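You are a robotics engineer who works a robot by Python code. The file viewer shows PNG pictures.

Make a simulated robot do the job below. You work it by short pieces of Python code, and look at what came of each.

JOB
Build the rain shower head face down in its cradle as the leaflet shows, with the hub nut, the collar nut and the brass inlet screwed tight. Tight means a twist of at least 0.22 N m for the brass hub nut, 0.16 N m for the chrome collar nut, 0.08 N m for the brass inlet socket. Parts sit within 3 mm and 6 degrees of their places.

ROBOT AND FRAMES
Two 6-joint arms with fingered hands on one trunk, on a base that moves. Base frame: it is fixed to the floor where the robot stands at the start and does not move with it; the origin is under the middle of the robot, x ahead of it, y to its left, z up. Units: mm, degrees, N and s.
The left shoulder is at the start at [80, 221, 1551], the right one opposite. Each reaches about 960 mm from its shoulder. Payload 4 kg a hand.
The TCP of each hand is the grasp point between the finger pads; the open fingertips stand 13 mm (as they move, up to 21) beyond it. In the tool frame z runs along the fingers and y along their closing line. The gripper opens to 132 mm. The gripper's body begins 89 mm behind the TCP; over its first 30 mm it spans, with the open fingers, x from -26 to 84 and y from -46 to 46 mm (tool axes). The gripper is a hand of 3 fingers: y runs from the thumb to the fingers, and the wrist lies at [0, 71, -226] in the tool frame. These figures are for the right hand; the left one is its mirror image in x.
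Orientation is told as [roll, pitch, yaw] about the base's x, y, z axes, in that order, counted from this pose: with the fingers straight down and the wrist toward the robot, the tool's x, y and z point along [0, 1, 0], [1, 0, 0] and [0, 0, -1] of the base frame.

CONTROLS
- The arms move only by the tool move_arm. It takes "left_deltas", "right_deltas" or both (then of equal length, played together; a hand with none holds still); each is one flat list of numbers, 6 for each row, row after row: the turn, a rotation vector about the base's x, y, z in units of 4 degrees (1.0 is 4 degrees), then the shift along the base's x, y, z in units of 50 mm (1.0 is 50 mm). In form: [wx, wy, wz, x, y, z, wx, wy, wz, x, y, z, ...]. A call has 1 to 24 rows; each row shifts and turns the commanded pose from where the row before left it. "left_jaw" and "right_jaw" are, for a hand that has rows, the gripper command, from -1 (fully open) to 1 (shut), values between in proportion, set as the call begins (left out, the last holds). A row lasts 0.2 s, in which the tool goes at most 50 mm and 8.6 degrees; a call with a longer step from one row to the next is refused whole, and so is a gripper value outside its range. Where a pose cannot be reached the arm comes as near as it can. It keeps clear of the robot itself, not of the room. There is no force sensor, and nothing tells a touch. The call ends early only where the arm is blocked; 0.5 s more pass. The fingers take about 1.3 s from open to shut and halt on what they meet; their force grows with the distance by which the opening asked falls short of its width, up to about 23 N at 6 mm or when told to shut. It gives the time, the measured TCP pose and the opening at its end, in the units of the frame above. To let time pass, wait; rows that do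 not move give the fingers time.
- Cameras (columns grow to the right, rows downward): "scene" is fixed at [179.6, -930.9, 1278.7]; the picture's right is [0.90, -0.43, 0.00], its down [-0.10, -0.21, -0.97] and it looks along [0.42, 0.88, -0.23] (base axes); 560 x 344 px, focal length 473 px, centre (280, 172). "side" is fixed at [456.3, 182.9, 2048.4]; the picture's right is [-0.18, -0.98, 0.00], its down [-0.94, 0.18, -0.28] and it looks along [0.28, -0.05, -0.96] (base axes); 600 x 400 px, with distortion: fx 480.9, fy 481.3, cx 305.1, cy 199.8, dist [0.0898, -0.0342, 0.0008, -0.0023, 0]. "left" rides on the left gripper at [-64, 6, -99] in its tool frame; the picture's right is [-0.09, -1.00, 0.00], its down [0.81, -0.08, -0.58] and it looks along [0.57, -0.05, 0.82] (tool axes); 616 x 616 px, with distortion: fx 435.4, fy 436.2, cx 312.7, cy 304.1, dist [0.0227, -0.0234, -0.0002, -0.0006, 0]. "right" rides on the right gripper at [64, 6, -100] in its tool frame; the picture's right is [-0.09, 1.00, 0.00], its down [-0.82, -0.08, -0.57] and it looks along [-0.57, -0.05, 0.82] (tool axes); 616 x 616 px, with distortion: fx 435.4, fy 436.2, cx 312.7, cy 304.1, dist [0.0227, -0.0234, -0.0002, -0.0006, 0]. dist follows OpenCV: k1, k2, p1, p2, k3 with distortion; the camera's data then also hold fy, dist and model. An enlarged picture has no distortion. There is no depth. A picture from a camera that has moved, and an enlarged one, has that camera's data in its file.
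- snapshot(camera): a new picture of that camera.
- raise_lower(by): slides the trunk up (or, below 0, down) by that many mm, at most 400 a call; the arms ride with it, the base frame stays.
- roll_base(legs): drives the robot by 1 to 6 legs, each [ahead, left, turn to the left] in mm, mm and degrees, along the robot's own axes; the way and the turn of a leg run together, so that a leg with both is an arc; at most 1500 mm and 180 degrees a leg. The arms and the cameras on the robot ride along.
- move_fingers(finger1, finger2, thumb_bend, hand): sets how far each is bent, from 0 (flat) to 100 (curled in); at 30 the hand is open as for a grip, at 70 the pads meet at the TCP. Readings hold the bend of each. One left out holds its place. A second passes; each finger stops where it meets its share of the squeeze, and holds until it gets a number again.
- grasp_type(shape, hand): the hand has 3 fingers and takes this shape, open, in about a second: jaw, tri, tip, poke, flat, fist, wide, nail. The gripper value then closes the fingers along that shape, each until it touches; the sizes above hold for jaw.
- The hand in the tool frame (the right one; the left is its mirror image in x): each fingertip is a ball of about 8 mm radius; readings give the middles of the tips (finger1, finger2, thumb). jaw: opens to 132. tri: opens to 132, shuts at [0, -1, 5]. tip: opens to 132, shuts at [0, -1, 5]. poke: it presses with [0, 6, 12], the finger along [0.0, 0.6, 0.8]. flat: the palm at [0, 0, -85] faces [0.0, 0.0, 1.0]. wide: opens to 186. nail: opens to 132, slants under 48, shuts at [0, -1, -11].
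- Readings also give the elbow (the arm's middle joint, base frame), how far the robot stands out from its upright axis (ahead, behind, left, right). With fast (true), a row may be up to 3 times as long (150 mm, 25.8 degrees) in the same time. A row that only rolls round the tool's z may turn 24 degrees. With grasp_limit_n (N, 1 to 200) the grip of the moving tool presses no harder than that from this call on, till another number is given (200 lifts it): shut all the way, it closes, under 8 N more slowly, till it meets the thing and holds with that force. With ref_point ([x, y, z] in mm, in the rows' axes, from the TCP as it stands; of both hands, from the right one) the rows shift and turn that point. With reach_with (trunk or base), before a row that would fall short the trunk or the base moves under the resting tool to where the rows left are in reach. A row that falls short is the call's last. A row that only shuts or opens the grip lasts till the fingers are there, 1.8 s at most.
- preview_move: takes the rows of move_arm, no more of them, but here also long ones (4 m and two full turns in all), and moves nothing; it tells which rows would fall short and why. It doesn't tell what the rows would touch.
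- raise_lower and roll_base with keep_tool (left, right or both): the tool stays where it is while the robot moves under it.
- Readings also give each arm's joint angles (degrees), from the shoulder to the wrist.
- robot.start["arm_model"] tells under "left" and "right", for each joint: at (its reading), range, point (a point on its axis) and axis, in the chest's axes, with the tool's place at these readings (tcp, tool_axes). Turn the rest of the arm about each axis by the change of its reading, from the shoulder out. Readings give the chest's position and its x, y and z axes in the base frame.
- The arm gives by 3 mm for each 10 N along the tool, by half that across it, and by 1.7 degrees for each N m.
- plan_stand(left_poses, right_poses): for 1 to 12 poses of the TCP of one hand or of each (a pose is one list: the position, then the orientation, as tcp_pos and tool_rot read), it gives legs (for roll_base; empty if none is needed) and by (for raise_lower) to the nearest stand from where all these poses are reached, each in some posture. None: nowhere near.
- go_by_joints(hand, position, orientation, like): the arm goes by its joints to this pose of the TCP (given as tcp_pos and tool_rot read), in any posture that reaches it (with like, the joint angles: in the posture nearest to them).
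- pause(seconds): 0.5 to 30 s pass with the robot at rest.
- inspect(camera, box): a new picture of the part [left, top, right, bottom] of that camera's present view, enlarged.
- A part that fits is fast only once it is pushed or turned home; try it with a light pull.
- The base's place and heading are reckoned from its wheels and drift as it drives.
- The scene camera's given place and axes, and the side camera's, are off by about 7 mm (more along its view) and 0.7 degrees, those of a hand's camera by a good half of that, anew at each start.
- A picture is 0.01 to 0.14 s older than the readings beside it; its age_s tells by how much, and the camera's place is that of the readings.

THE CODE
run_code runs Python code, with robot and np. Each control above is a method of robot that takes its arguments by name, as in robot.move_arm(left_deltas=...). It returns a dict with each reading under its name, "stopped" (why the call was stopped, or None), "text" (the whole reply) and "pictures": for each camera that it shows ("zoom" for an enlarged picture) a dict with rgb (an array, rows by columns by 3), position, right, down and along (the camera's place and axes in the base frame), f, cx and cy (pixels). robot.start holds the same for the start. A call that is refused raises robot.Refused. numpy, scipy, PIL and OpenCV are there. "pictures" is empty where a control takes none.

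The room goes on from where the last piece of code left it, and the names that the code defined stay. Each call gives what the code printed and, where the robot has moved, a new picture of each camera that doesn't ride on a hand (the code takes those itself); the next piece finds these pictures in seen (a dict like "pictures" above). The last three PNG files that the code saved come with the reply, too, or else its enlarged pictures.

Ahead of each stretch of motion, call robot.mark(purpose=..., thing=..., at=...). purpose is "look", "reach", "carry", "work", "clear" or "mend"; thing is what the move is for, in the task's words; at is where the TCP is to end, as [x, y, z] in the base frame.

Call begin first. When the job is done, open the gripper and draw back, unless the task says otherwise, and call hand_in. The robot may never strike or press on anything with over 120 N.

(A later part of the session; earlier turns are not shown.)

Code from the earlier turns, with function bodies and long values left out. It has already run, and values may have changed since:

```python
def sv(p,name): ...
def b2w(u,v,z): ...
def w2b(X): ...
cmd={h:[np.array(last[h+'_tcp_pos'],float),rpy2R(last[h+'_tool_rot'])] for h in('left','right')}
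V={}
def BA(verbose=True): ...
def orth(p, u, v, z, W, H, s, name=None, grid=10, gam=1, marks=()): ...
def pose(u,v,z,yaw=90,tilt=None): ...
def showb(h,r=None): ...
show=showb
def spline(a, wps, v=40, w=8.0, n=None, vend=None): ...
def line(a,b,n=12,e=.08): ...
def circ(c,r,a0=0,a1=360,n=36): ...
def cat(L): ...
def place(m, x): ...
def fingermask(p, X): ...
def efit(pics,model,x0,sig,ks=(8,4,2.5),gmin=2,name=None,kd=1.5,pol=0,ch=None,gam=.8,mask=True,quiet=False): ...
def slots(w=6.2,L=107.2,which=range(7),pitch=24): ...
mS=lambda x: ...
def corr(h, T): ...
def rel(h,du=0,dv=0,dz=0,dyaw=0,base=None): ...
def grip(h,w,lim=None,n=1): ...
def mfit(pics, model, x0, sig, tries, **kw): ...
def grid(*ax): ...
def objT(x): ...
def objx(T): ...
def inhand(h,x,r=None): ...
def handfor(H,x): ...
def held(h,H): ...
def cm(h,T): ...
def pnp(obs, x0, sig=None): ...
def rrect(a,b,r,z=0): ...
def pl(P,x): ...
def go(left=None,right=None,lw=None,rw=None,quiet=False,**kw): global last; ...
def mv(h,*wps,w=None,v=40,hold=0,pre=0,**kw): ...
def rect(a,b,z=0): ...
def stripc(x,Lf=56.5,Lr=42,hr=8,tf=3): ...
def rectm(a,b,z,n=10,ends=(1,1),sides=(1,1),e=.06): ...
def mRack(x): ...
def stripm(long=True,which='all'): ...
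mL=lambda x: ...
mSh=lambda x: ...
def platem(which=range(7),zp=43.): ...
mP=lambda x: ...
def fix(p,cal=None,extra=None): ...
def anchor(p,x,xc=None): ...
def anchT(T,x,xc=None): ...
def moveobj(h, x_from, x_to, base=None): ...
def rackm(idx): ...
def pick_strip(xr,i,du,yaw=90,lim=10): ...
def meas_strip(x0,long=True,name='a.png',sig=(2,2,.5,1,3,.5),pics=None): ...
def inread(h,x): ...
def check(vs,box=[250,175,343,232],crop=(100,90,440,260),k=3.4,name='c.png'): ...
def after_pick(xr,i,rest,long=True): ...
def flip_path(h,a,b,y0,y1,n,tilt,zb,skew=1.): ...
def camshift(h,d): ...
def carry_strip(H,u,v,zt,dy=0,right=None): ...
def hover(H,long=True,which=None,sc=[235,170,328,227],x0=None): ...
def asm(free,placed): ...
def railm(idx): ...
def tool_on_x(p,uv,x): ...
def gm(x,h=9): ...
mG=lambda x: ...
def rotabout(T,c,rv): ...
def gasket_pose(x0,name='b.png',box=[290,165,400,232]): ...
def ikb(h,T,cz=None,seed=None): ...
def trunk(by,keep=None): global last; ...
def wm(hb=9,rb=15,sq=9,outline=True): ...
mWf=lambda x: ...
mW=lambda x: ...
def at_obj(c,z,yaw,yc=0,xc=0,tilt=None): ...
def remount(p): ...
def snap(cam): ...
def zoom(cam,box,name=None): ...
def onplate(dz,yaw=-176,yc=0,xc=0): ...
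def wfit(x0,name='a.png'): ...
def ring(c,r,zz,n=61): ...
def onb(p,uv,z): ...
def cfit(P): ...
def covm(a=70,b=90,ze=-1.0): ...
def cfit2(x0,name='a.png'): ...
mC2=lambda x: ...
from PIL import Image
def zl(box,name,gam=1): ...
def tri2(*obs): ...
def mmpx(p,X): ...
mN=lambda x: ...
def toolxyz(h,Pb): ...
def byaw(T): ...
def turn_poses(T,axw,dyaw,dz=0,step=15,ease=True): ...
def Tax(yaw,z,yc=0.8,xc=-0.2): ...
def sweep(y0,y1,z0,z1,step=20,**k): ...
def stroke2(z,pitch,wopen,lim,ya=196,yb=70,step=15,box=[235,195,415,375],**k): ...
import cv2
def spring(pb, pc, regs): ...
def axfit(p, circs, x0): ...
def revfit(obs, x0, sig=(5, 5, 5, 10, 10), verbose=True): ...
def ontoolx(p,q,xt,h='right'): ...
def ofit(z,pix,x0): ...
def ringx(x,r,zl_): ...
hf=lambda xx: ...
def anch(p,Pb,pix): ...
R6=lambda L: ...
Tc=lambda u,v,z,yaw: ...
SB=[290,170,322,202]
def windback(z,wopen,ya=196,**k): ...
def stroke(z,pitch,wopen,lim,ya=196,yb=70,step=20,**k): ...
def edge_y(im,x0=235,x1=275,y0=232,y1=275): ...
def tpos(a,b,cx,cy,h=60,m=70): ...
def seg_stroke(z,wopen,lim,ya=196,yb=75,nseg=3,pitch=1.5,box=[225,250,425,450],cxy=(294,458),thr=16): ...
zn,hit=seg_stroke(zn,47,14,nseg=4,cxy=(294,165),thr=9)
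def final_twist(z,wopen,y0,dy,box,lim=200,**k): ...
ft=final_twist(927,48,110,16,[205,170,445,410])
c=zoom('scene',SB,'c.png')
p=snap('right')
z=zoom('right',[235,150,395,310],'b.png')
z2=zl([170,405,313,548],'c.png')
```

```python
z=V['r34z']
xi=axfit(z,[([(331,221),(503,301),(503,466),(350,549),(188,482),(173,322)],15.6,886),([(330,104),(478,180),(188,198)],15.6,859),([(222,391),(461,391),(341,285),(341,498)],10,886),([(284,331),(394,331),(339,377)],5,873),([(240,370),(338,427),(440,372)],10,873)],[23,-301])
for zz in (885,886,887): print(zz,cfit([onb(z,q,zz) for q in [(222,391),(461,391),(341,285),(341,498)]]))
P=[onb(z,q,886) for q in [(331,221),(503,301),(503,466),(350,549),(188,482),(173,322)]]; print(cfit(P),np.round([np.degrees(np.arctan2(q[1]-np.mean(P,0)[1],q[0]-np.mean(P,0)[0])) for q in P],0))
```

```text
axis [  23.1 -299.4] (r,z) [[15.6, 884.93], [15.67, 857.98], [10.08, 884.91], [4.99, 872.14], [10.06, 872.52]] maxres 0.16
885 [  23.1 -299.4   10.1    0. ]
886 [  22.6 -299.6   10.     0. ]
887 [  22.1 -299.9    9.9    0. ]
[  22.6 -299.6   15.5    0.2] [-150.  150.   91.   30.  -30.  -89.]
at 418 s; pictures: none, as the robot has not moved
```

```python
mv('right',corr('right',at_obj((22.9,-299.5),890,121,yc=0.5)),corr('right',at_obj((22.9,-299.5),874.0,121,yc=0.5)),v=14)
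grip('right',0,12,n=2)
z=zoom('right',[225,175,425,375]); V['r35z']=z
robot.mark(purpose='carry',thing='brass inlet',at=list(map(float,b2w(0,0,978))))
mv('right',rel('right',0,0,8),rel('right',0,0,30),v=12)
z2=zoom('right',[225,175,425,375]); V['r36z']=z2
Image.fromarray(np.hstack([z['rgb'],z2['rgb']])).save('a.png')
c=zoom('scene',[375,195,425,240],'c.png')
```

```text
t=419.0 right bench [  24.8 -299.5  873.2] rpy [-0.1, 0.1, 121.45] w 43.2 cmd-meas [-0.7 -1.5 -1. ] [0.07, 0.27, -0.4] stop None
   tips [[12.0, 30.0, 4.9], [-12.3, 29.9, 5.7], [0.3, -31.2, 4.3]] q [11.6, -0.5, 0.0, 78.6, -35.7, -54.2, -117.3] chest [335.8, 100.4, 1583.6]
t=420.7 right bench [  24.6 -299.1  872.7] rpy [-0.1, 0.1, 121.45] w 22.6 cmd-meas [-0.5 -1.9 -0.5] [0.07, 0.27, -0.4] stop None
   tips [[12.3, 20.0, 4.9], [-11.8, 18.9, 5.5], [-0.6, -19.2, 2.8]] q [11.7, -0.6, 0.0, 78.6, -35.6, -54.1, -117.3] chest [335.9, 100.3, 1583.6]
t=421.9 right bench [  24.4 -300.   903. ] rpy [-0.1, 0.1, 121.45] w 22.3 cmd-meas [-0.4 -1.  -0.8] [0.07, 0.27, -0.4] stop None
   tips [[12.3, 20.0, 4.9], [-11.8, 18.9, 5.5], [-0.6, -19.2, 2.8]] q [11.7, -1.9, 0.0, 85.2, -33.7, -58.4, -120.8] chest [335.8, 100.3, 1583.6]
at 422 s; pictures: scene, side, a.png, c.png
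```

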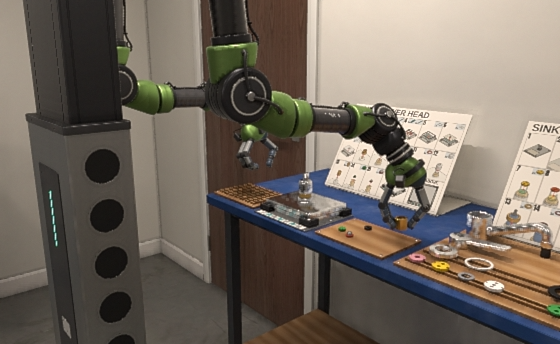

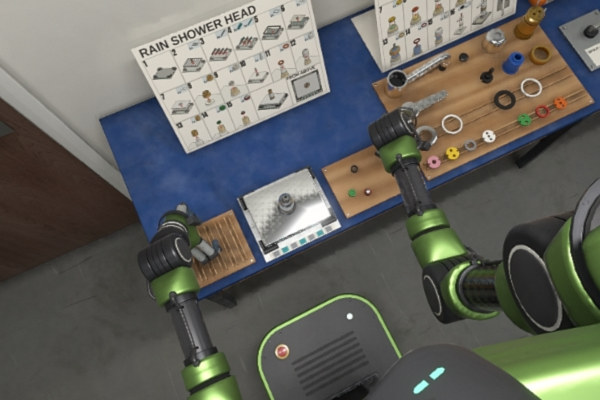

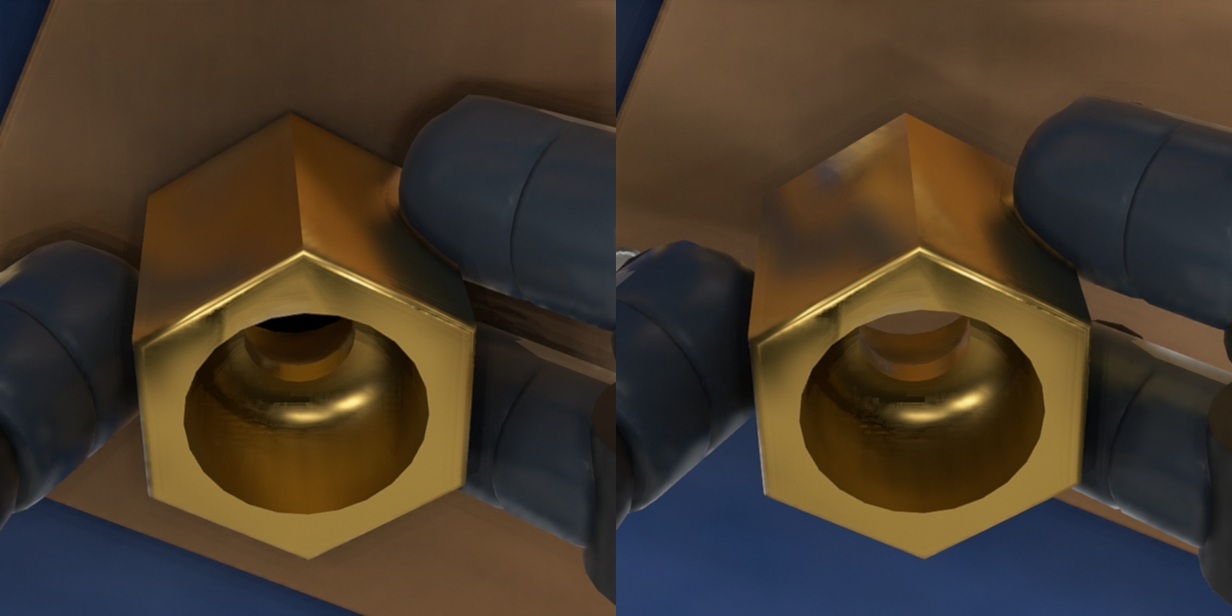

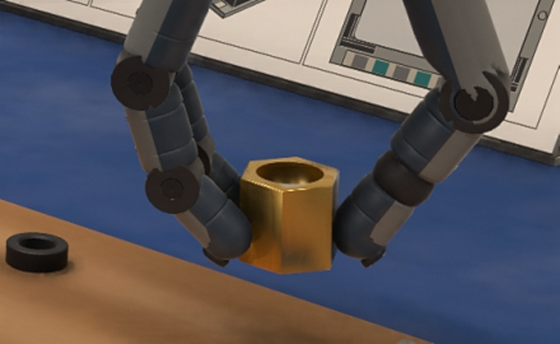

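```python
z=V['r36z']
xi=revfit([(z,'c',10,0,[(184,412),(429,412),(306,310),(306,512)]),(z,'c',15.6,0,[(304,246),(473,326),(464,484),(308,559),(149,494),(134,339)]),(z,'c',15.6,-27,[(290,112),(148,197)])],[23,-299,916,0,0])
HI=inhand('right',[xi[0],xi[1],xi[2],0,0,0]); print(np.round(HI[0],2))
xo_,yo_=HI[0][:2]
Ti=lambda u,v,z,yaw: at_obj((u,v),z,yaw,yc=yo_,xc=xo_)
mv('right',cm('right',Ti(20,-250,950,135)),cm('right',Ti(10,-110,992,165)),cm('right',Ti(1.5,-15,996,191)),cm('right',Ti(0.7,0.2,988,197)),v=38)
z=zoom('right',[225,150,425,350],'a.png'); V['r37z']=z
c=zoom('scene',[286,155,326,187],'c.png'); V['sc23']=c
z2=zl([160,470,283,593],'b.png'); V['l44z']=z2
```

```text
rev [  22.4 -299.2  915.6   -1.2   -2.3] res [ 0.   0.2  0.   0.2  0.  -0.1 -0.1 -0.1 -0.1  0.1 -0.   0. ]
[  1.3   1.8 -12.6]
t=424.7 right bench [  0.7   1.8 989.4] rpy [-0.2, -0.1, -162.85] w 20.8 cmd-meas [ 1.4 -1.2 -1.6] [-0.16, -0.15, -0.15] stop None
   tips [[12.0, 19.1, 4.9], [-12.3, 17.8, 5.7], [-0.8, -19.8, 4.5]] q [-25.9, -6.8, 0.0, 104.7, -6.9, -58.5, -169.0] chest [335.4, 100.8, 1583.6]
at 425 s; pictures: scene, side, a.png, c.png, b.png
```

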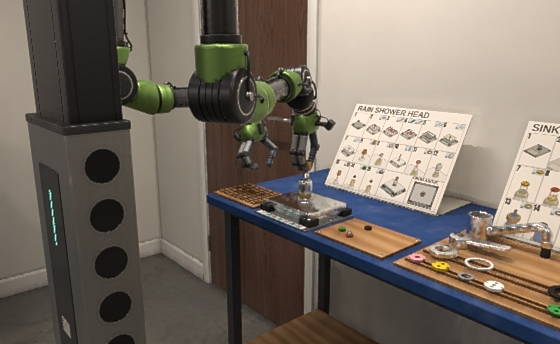

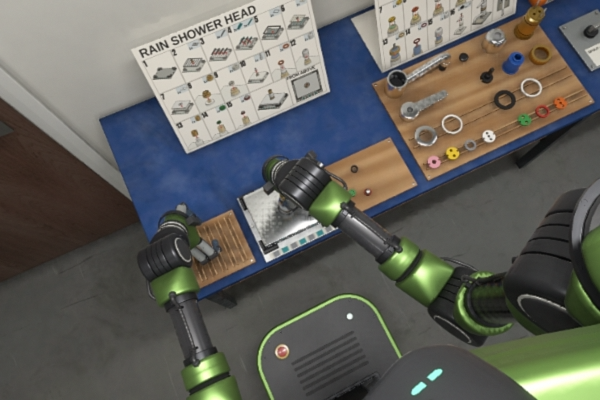

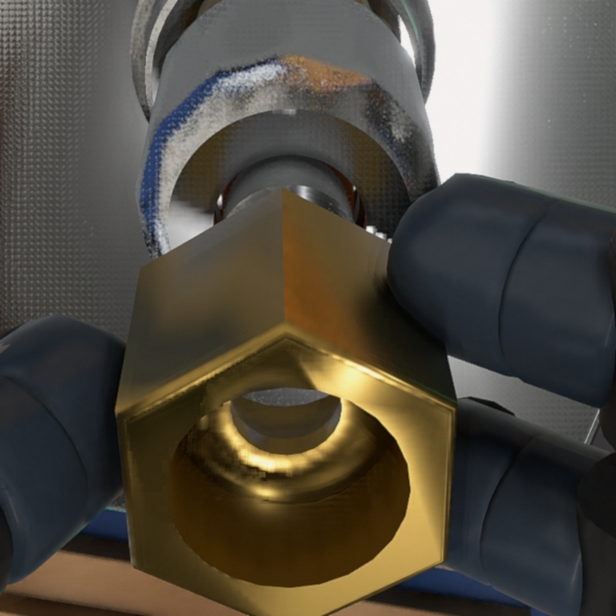

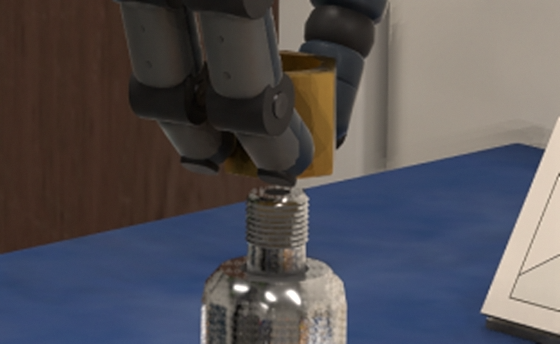

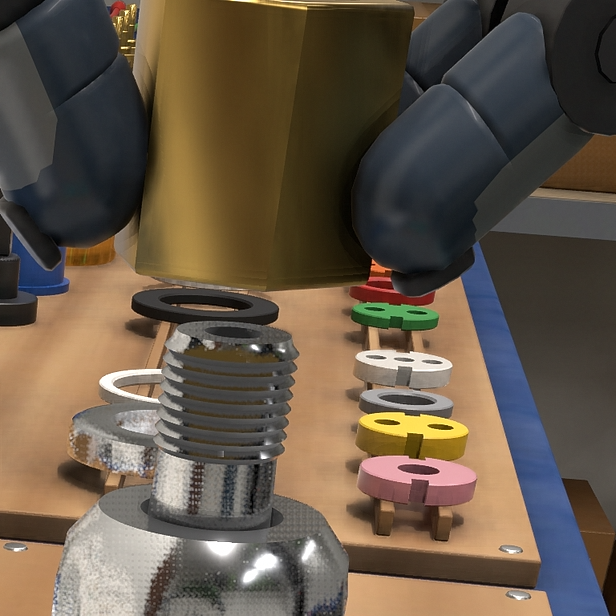

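```python
mv('right',rel('right',0,0.4,-3),rel('right',0,0.4,-9),v=3)
z=zoom('right',[225,150,425,350],'a.png')
c=zoom('scene',[286,155,326,187],'c.png')
z2=zl([160,470,283,593],'b.png')
```

```text
t=425.8 right bench [  1.2   3.5 981.1] rpy [-0.2, -0.1, -162.85] w 20.8 cmd-meas [ 0.8 -2.5 -2.3] [-0.16, -0.15, -0.15] stop None
   tips [[12.0, 19.1, 4.9], [-12.5, 16.3, 4.9], [-0.8, -19.8, 4.5]] q [-26.0, -6.8, 0.0, 103.2, -7.1, -57.1, -168.6] chest [335.5, 100.5, 1582.5]
at 426 s; pictures: scene, side, a.png, c.png, b.png
```

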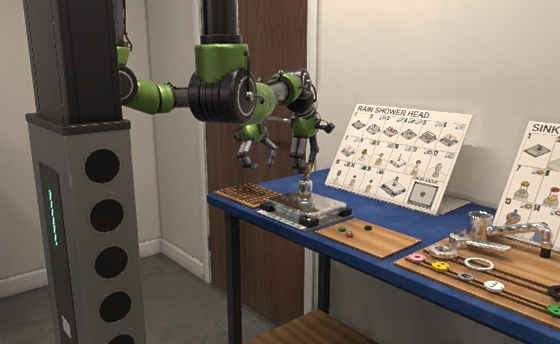

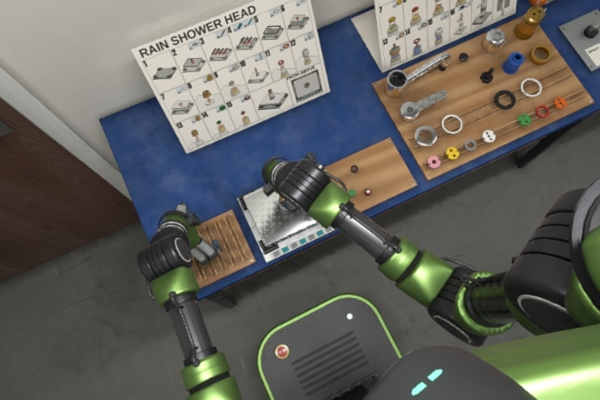

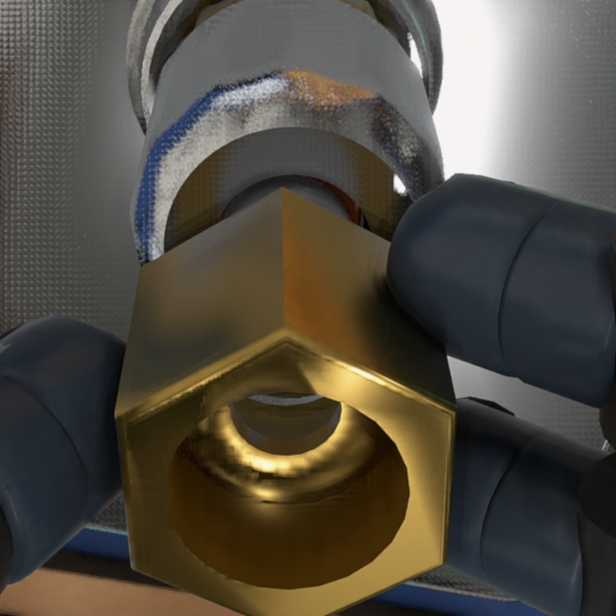

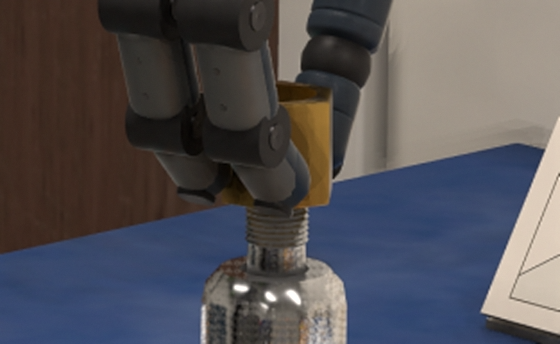

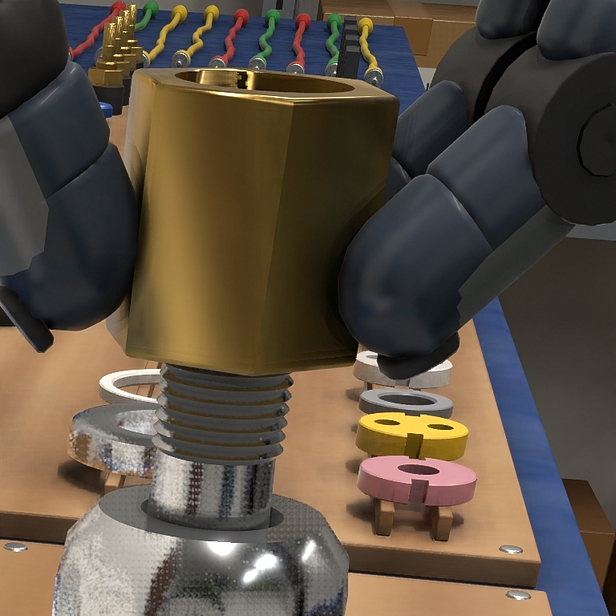

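```python
mv('right',rel('right',0,-0.7,-1),rel('right',0,-0.7,-4),v=2)
z=zoom('right',[225,150,425,350],'a.png')
c=zoom('scene',[286,155,326,187],'c.png')
z2=zl([160,470,283,593],'b.png')
```

```text
t=426.8 right bench [  1.9   3.2 978.6] rpy [-0.3, -0.1, -162.85] w 20.7 cmd-meas [ 0.1 -2.9 -3.8] [-0.26, -0.18, -0.15] stop None
   tips [[12.0, 19.1, 4.9], [-12.6, 18.1, 4.6], [-0.8, -19.8, 4.5]] q [-25.8, -6.8, 0.0, 102.6, -7.0, -56.5, -168.7] chest [335.1, 100.6, 1582.6]
at 427 s; pictures: scene, side, a.png, c.png, b.png
```

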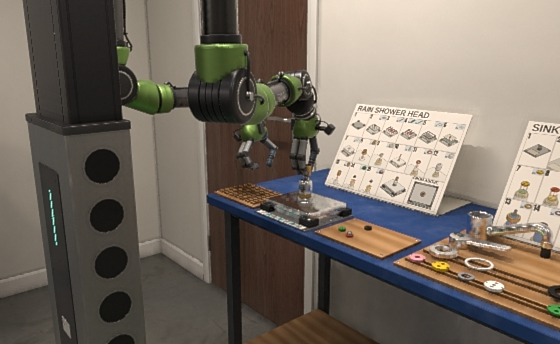

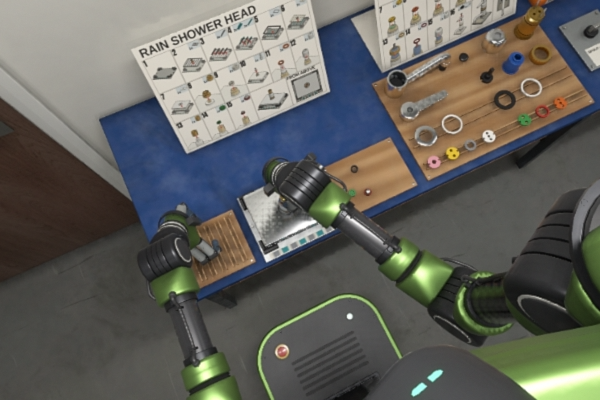

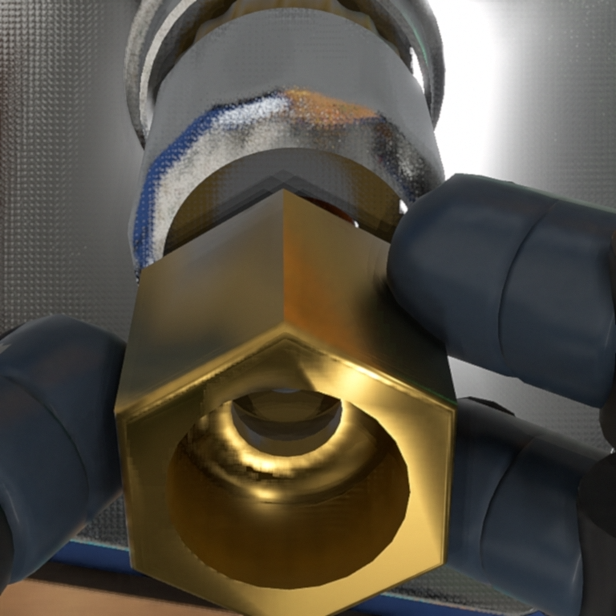

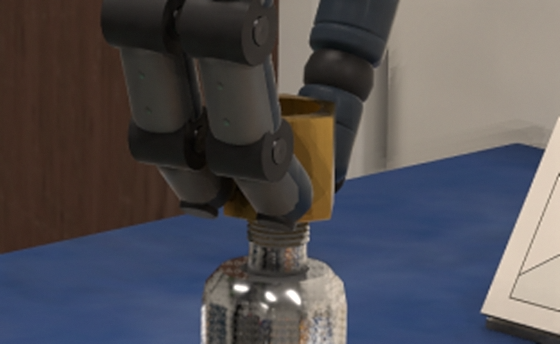

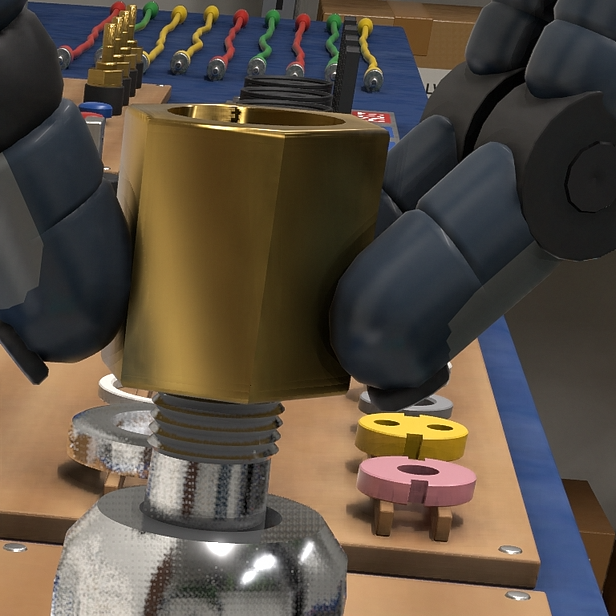

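```python
def Tax(yaw,z,yc=0.5,xc=0.0):
    t=np.clip((yaw-90)/107,0,1); c=(1-t)*np.array([0.0,-0.9])+t*np.array([1.0,-1.2])
    return at_obj(tuple(c),z,yaw,yc=yc,xc=xc)
T=cmd['right']; print(w2b(T[0]),w2b(Tax(197,975,0.6,1.3)[0]))
robot.mark(purpose='work',thing='brass inlet',at=list(map(float,b2w(0,0,975))))
IB=[290,158,322,190]
c0=zoom('scene',IB)
z0=T[0][2]
go(right=[Tax(191,z0+0.3,0.6,1.3)]+sweep(191,90,z0+0.3,z0-0.1,17,yc=0.6,xc=1.3))
c=zoom('scene',IB); Image.fromarray(np.hstack([c0['rgb'],c['rgb']])).save('c.png')
z=zoom('right',[225,150,425,350],'a.png')
z2=zl([160,470,283,593],'b.png')
```

```text
[  2.    0.3 974.8] [  1.2   0.2 975. ]
t=428.9 right bench [  2.6   0.9 977.2] rpy [-0.3, 0.1, 90.05] w 20.7 cmd-meas [-1.3 -2.4 -2.5] [0.1, 0.3, -0.05] stop None
   tips [[12.0, 19.1, 4.9], [-12.0, 16.4, 5.7], [-0.8, -19.8, 4.5]] q [-32.7, 8.9, 0.0, 84.9, -36.1, -113.5, -65.5] chest [335.5, 100.9, 1582.5]
at 429 s; pictures: scene, side, c.png, a.png, b.png
```

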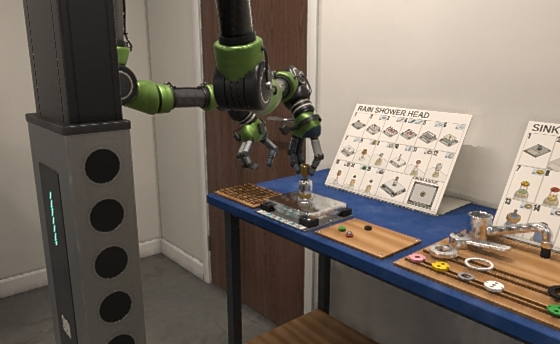

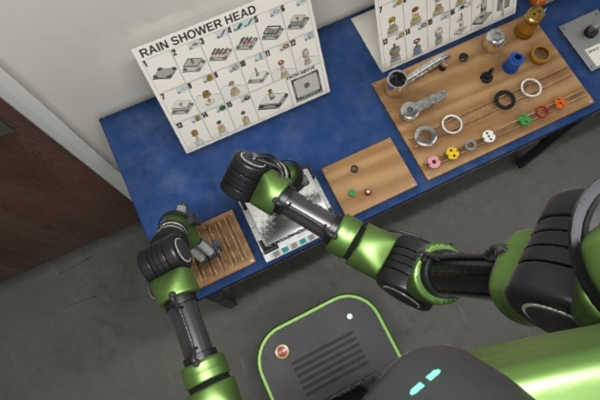

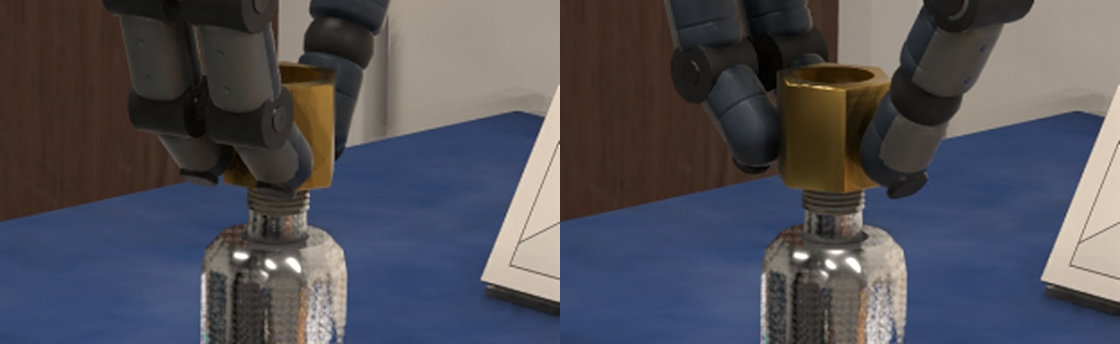

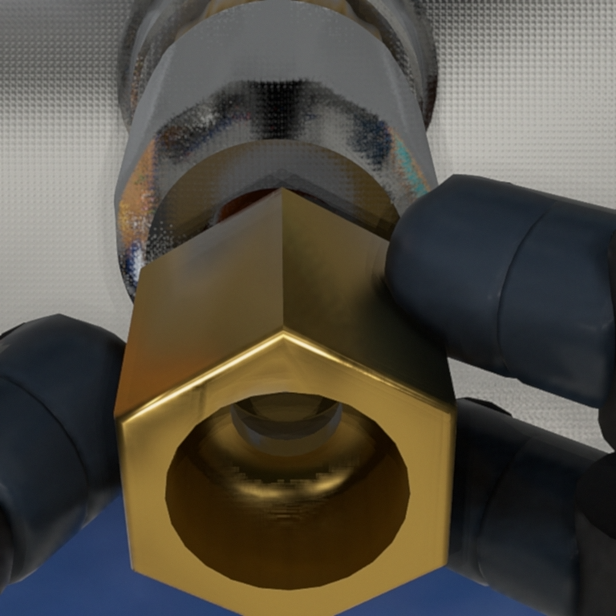

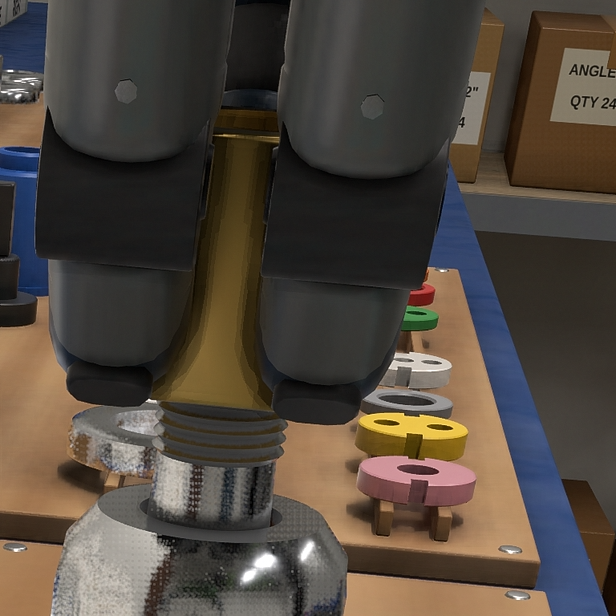

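```python
zn=975.3; ims2=[c['rgb'][:,170:400]]; ims=[]
for i in range(4):
    zn=stroke(zn,1.5,42,10,ya=198,yb=88,step=22)
    ims2.append(zoom('scene',IB)['rgb'][:,170:400]); ims.append(cv2.resize(zoom('right',[225,170,425,370])['rgb'],(460,460)))
Image.fromarray(np.hstack(ims2)).save('c.png'); Image.fromarray(np.hstack(ims)).save('a.png')
z2=zl([160,470,283,593],'b.png'); print(zn)
```

```text
t=435.2 right bench [  0.2   0.6 975.4] rpy [-0.3, 0.2, 88.25] w 22.4 cmd-meas [-0.3 -2.  -0.6] [0.21, 0.29, -0.25] stop None
   tips [[12.1, 19.3, 4.8], [-12.9, 19.7, 4.8], [0.6, -18.2, 3.4]] q [-32.6, 8.9, 0.0, 84.7, -35.6, -114.3, -63.8] chest [335.6, 100.7, 1582.5]
t=440.7 right bench [  0.5   0.  975.2] rpy [-0.2, 0.1, 88.15] w 21.2 cmd-meas [-0.5 -1.4 -0.8] [0.11, 0.2, -0.15] stop None
   tips [[12.2, 18.5, 4.6], [-11.7, 17.9, 6.3], [-0.4, -20.4, 4.6]] q [-32.6, 9.0, 0.0, 84.6, -35.5, -114.4, -63.8] chest [335.6, 102.5, 1582.8]
t=446.2 right bench [  1.6   0.3 974.8] rpy [-0.4, 0.2, 88.35] w 22.6 cmd-meas [-1.6 -1.7 -0.9] [0.21, 0.39, -0.35] stop None
   tips [[11.9, 17.7, 5.4], [-12.3, 20.4, 4.4], [-0.5, -19.4, 4.3]] q [-32.6, 8.9, 0.0, 84.5, -35.6, -114.2, -63.8] chest [335.4, 102.4, 1582.8]
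t=451.7 right bench [  0.1  -0.2 974.9] rpy [-0.3, 0.0, 88.25] w 21.5 cmd-meas [-0.1 -1.2 -1.4] [0.01, 0.3, -0.25] stop None
   tips [[12.1, 17.1, 5.5], [-12.5, 19.4, 4.4], [-0.8, -18.9, 3.7]] q [-32.6, 9.0, 0.0, 84.4, -35.5, -114.2, -63.8] chest [335.3, 102.4, 1582.8]
973.4666666666665
at 452 s; pictures: scene, side, c.png, a.png, b.png
```

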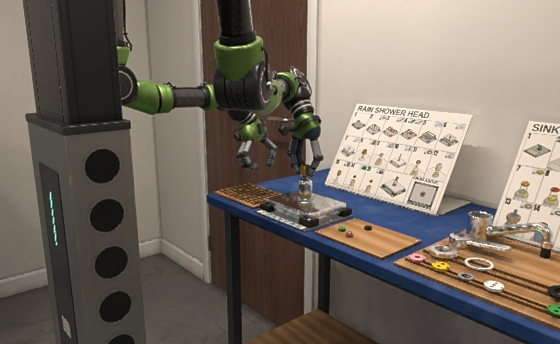

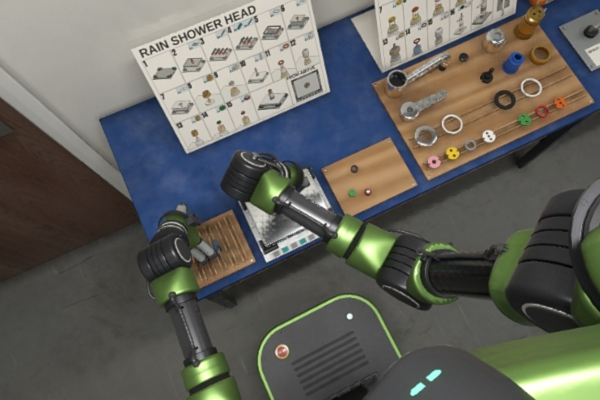

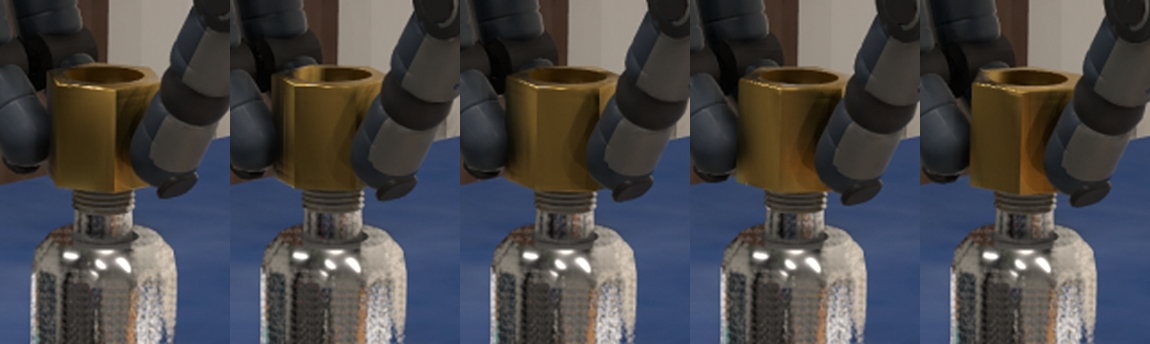

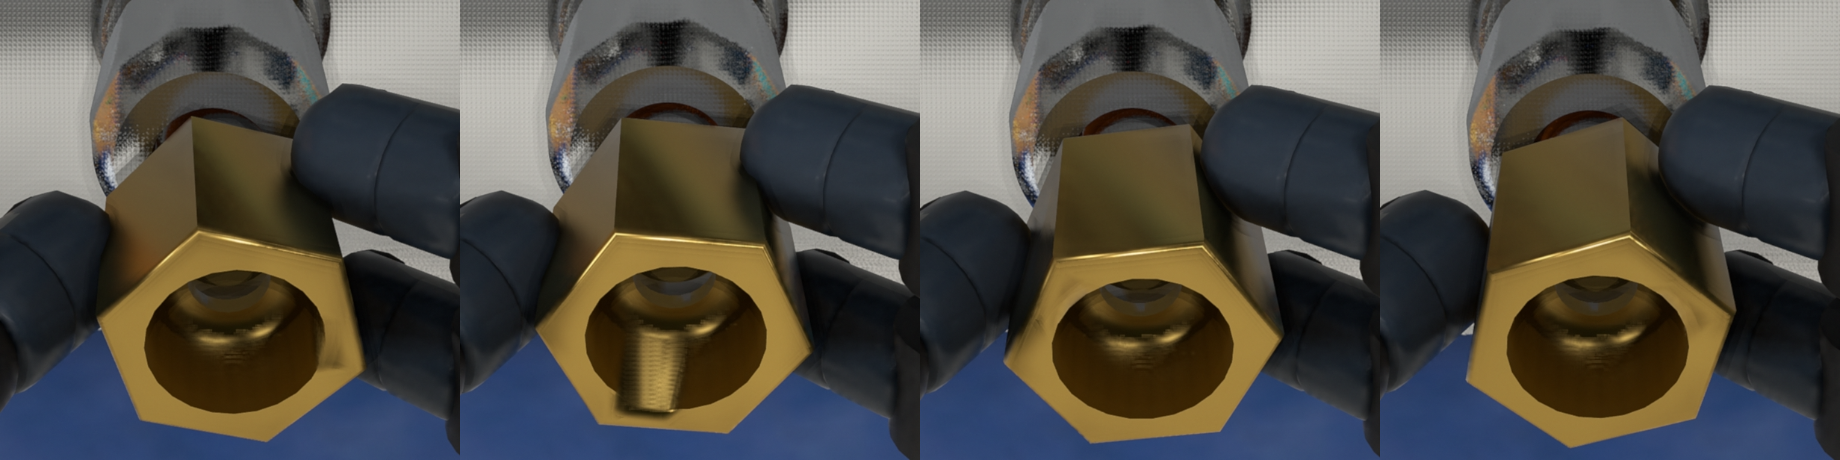

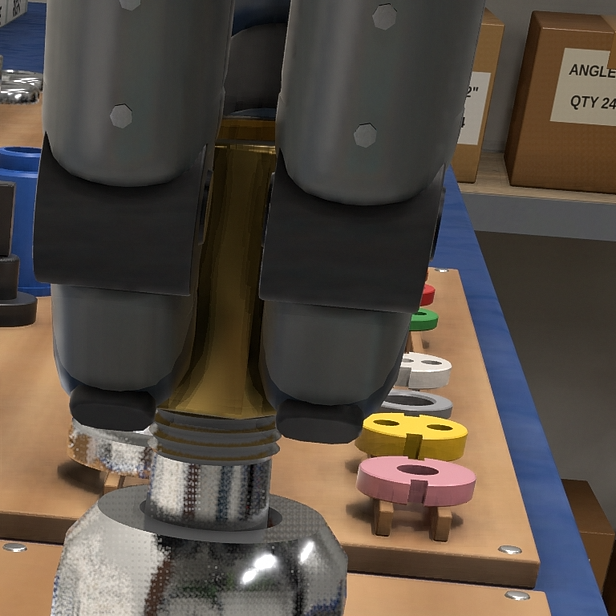

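```python
IB2=[296,161,316,183]
def bore_y(c):
    im=c['rgb'].astype(float); 
    return im
ims2=[zoom('scene',IB2)['rgb'][:,160:400]]; ims=[zoom('right',[272,230,375,333])['rgb'][150:500,130:480]]
for i in range(4):
    zn=stroke(zn+0.13,1.1,42,10,ya=198,yb=88,step=22)
    ims2.append(zoom('scene',IB2)['rgb'][:,160:400]); ims.append(zoom('right',[272,230,375,333])['rgb'][150:500,130:480])
Image.fromarray(np.hstack(ims2)).save('c.png'); Image.fromarray((255*(np.hstack(ims)/255.)**0.6).astype(np.uint8)).save('a.png')
z2=zl([160,470,283,593],'b.png'); print(zn)
```

```text
t=457.3 right bench [  0.8  -0.3 973.9] rpy [-0.3, 0.2, 88.15] w 22.4 cmd-meas [-0.8 -1.1 -0.6] [0.21, 0.29, -0.15] stop None
   tips [[12.2, 18.2, 3.8], [-12.3, 19.0, 4.8], [-0.5, -19.6, 3.7]] q [-32.6, 9.1, 0.0, 84.2, -35.6, -114.1, -63.7] chest [335.4, 102.4, 1582.8]
t=463.3 right bench [ -0.7   0.7 973.9] rpy [0.0, -0.1, 87.95] w 22.7 cmd-meas [ 0.7 -2.1 -0.8] [-0.1, 0.0, 0.05] stop None
   tips [[12.2, 18.8, 5.6], [-12.3, 18.9, 4.6], [0.3, -19.9, 4.4]] q [-32.5, 9.2, 0.0, 84.1, -35.2, -114.3, -63.7] chest [335.5, 102.2, 1582.8]
t=469.8 right bench [ -1.4   0.3 973.6] rpy [-0.2, -0.3, 88.25] w 23.0 cmd-meas [ 1.4 -1.7 -0.8] [-0.29, 0.21, -0.25] stop None
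   tips [[11.9, 17.4, 4.7], [-12.5, 17.7, 4.5], [-0.4, -20.4, 3.0]] q [-32.6, 8.9, 0.0, 84.5, -35.2, -114.1, -63.8] chest [335.6, 102.2, 1583.3]
t=475.9 right bench [  0.8  -0.3 974.1] rpy [0.1, -0.1, 88.25] w 22.6 cmd-meas [-0.8 -1.1 -1.5] [-0.1, -0.1, -0.25] stop None
   tips [[12.4, 17.0, 4.2], [-11.5, 18.8, 4.6], [0.5, -21.0, 4.4]] q [-32.4, 9.1, 0.0, 84.1, -35.2, -114.1, -63.9] chest [335.6, 102.5, 1583.3]
972.642222222222
at 476 s; pictures: scene, side, c.png, a.png, b.png
```

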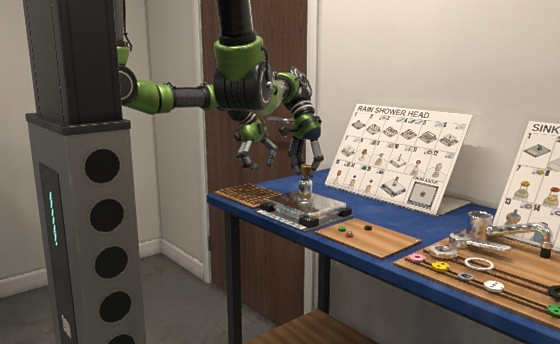

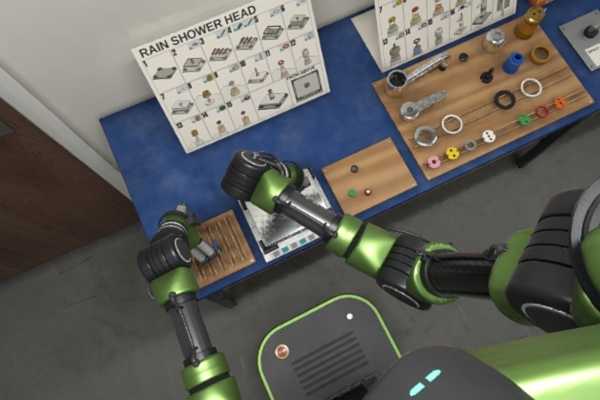

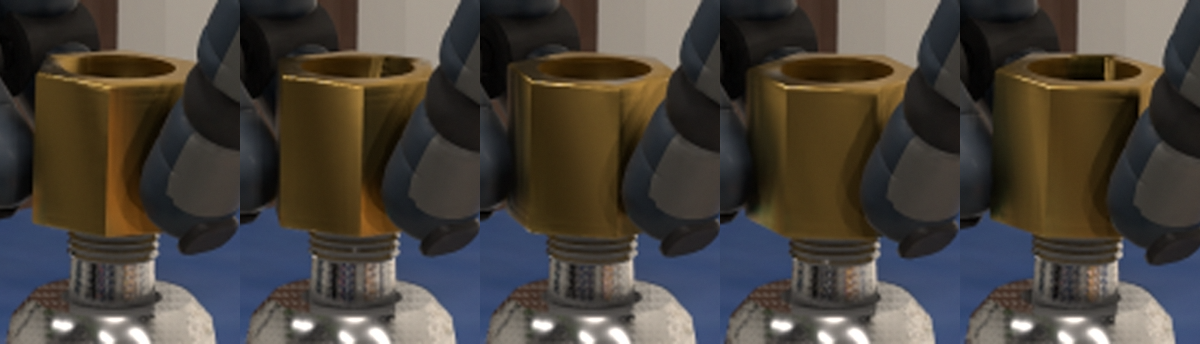

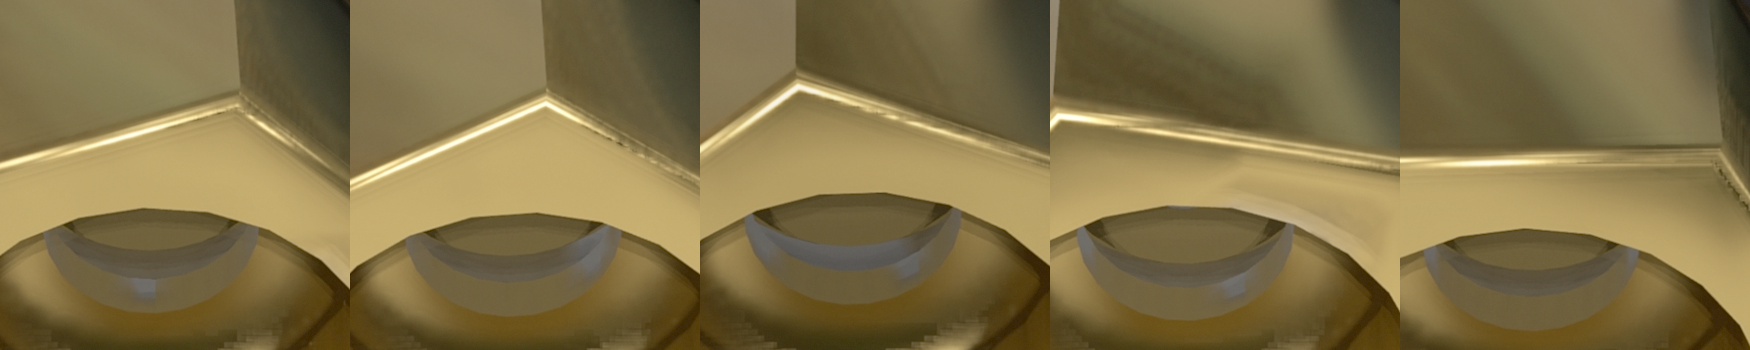

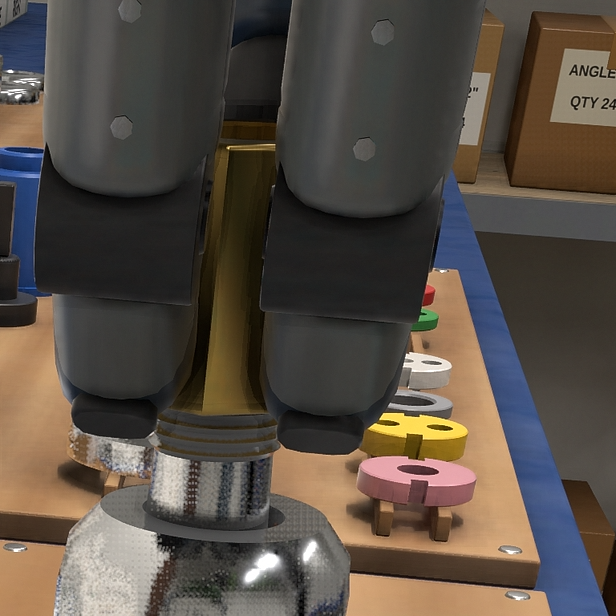

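```python
def pstroke(z,push,wopen=42,lim=200,ya=198,yb=88,pitch=1.5,step=20,**k):
    windback(z,wopen,ya,**k)
    T=cmd['right']; z1=z-pitch*(ya-yb)/360
    go(right=[T,Tax(ya,z-push*0.7,**k),Tax(ya-7,z-push,**k)]+sweep(ya-7,yb,z-push,z1-push,step,**k),rw=0,grasp_limit_n=lim)
    return z1
def hole():
    return zoom('right',[272,240,375,343])['rgb'][90:440,130:480]
ims=[hole()]; ims2=[zoom('scene',IB2)['rgb'][:,160:400]]
zn=974.5
for i in range(2):
    zn=pstroke(zn,3.5)
    ims.append(hole()); ims2.append(zoom('scene',IB2)['rgb'][:,160:400])
Image.fromarray(np.hstack(ims2)).save('c.png'); Image.fromarray((255*(np.hstack(ims)/255.)**0.6).astype(np.uint8)).save('a.png')
z2=zl([160,470,283,593],'b.png'); print(zn)
```

```text
t=482.2 right bench [ -0.9  -0.1 973.1] rpy [-0.1, -0.2, 88.35] w 23.0 cmd-meas [ 0.9 -1.3 -2.6] [-0.2, 0.11, -0.35] stop None
   tips [[11.6, 17.1, 5.0], [-12.4, 18.9, 5.5], [-0.8, -16.9, 3.0]] q [-32.4, 9.0, 0.0, 84.1, -35.2, -113.8, -63.8] chest [335.1, 101.4, 1582.9]
t=488.5 right bench [ -0.9   0.  972.3] rpy [-0.2, 0.0, 88.55] w 23.1 cmd-meas [ 0.9 -1.4 -2.2] [0.01, 0.2, -0.55] stop None
   tips [[11.6, 18.0, 4.4], [-11.8, 18.5, 4.6], [-0.1, -18.9, 3.7]] q [-32.6, 9.0, 0.0, 84.1, -35.4, -113.8, -63.8] chest [335.3, 102.3, 1583.9]
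973.5833333333333
at 489 s; pictures: scene, side, c.png, a.png, b.png
```

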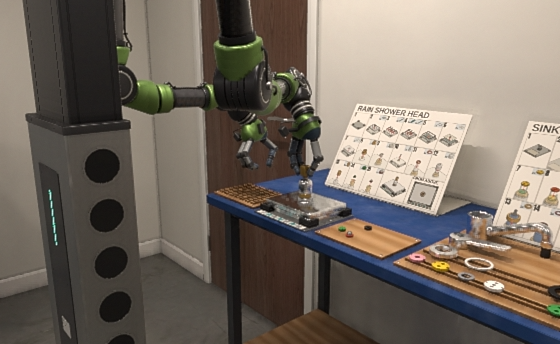

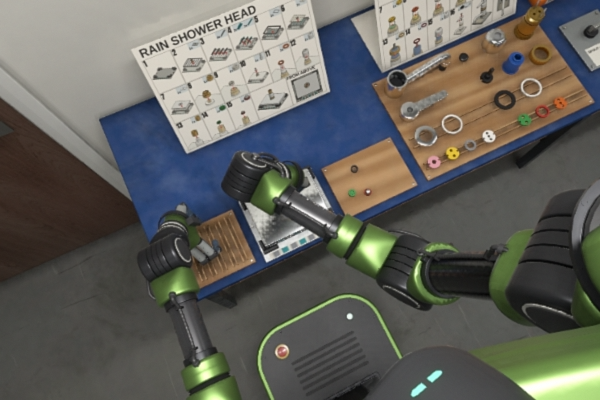

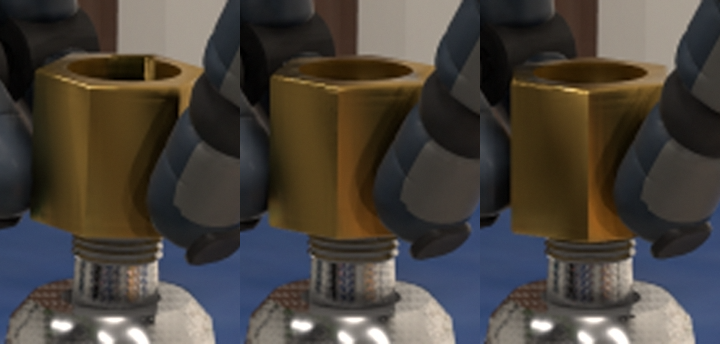

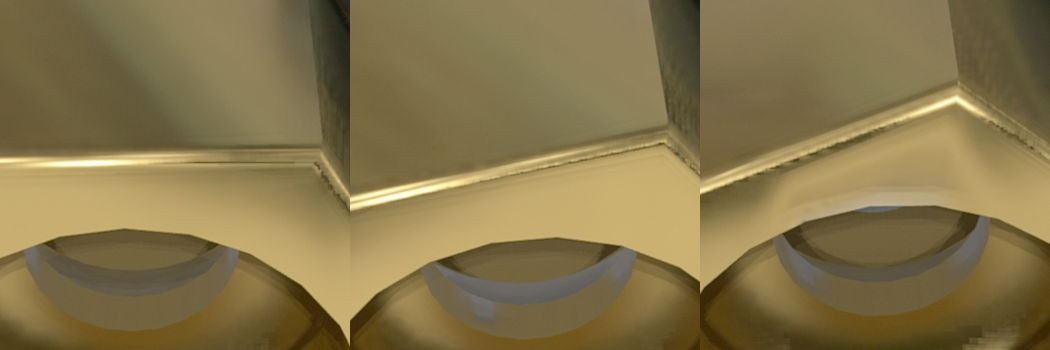

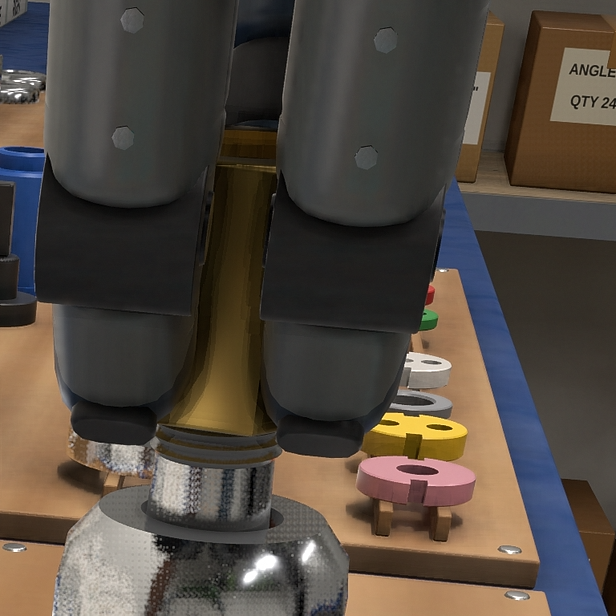

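```python
ims=[]; ims2=[]
for i in range(6):
    zn=pstroke(zn,3.5,step=22)
    ims.append(hole()[:,30:320]); ims2.append(zoom('scene',IB2)['rgb'][:,160:400])
Image.fromarray(np.hstack(ims2)).save('c.png'); Image.fromarray((255*(np.hstack(ims)/255.)**0.6).astype(np.uint8)).save('a.png')
z2=zl([160,470,283,593],'b.png'); print(zn)
```

```text
t=494.8 right bench [ -0.7  -0.6 972.3] rpy [-0.1, -0.2, 88.55] w 22.7 cmd-meas [ 0.7 -0.8 -2.7] [-0.2, 0.11, -0.55] stop None
   tips [[12.1, 16.8, 4.4], [-12.2, 20.4, 5.0], [-0.4, -18.1, 2.7]] q [-32.5, 8.9, 0.0, 84.1, -35.3, -113.7, -63.9] chest [334.2, 101.6, 1583.3]
t=500.9 right bench [ -0.3  -0.1 971.7] rpy [0.0, -0.1, 88.45] w 23.4 cmd-meas [ 0.2 -1.3 -2.5] [-0.1, 0.0, -0.45] stop None
   tips [[12.0, 18.5, 3.3], [-12.1, 19.4, 5.1], [-0.4, -17.6, 3.0]] q [-32.5, 9.0, 0.0, 83.8, -35.3, -113.5, -63.8] chest [335.5, 102.5, 1583.0]
t=507.0 right bench [ -0.8  -1.1 971.6] rpy [-0.2, 0.1, 88.45] w 23.0 cmd-meas [ 0.7 -0.3 -2.9] [0.11, 0.2, -0.45] stop None
   tips [[12.0, 17.2, 4.3], [-12.4, 19.2, 5.1], [-0.1, -18.3, 2.8]] q [-32.5, 9.1, 0.0, 83.7, -35.4, -113.5, -63.6] chest [335.0, 101.5, 1582.4]
t=513.1 right bench [  0.4  -0.7 970.7] rpy [0.1, 0.1, 88.25] w 23.3 cmd-meas [-0.4 -0.7 -2.5] [0.1, -0.1, -0.25] stop None
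   tips [[12.0, 17.7, 5.3], [-11.8, 20.2, 5.6], [-0.6, -16.3, 3.2]] q [-32.5, 9.1, 0.0, 83.5, -35.3, -113.6, -63.7] chest [334.3, 102.0, 1584.0]
t=519.4 right bench [  0.2   1.2 969.5] rpy [-0.2, 0.1, 88.55] w 21.9 cmd-meas [-0.2 -2.6 -1.7] [0.11, 0.2, -0.55] stop None
   tips [[11.7, 17.3, 4.7], [-12.6, 18.3, 5.7], [0.7, -18.5, 3.0]] q [-32.5, 9.1, 0.0, 83.5, -35.3, -113.4, -63.7] chest [334.2, 102.4, 1583.4]
t=525.5 right bench [  1.3  -0.4 970.4] rpy [0.0, -0.1, 88.65] w 21.5 cmd-meas [-1.3 -1.  -3.1] [-0.1, 0.0, -0.65] stop None
   tips [[11.7, 17.7, 5.9], [-10.9, 18.8, 5.1], [0.4, -18.7, 2.8]] q [-32.4, 9.1, 0.0, 83.4, -35.2, -113.3, -63.8] chest [334.4, 100.8, 1583.8]
970.833333333333
at 526 s; pictures: scene, side, c.png, a.png, b.png
```

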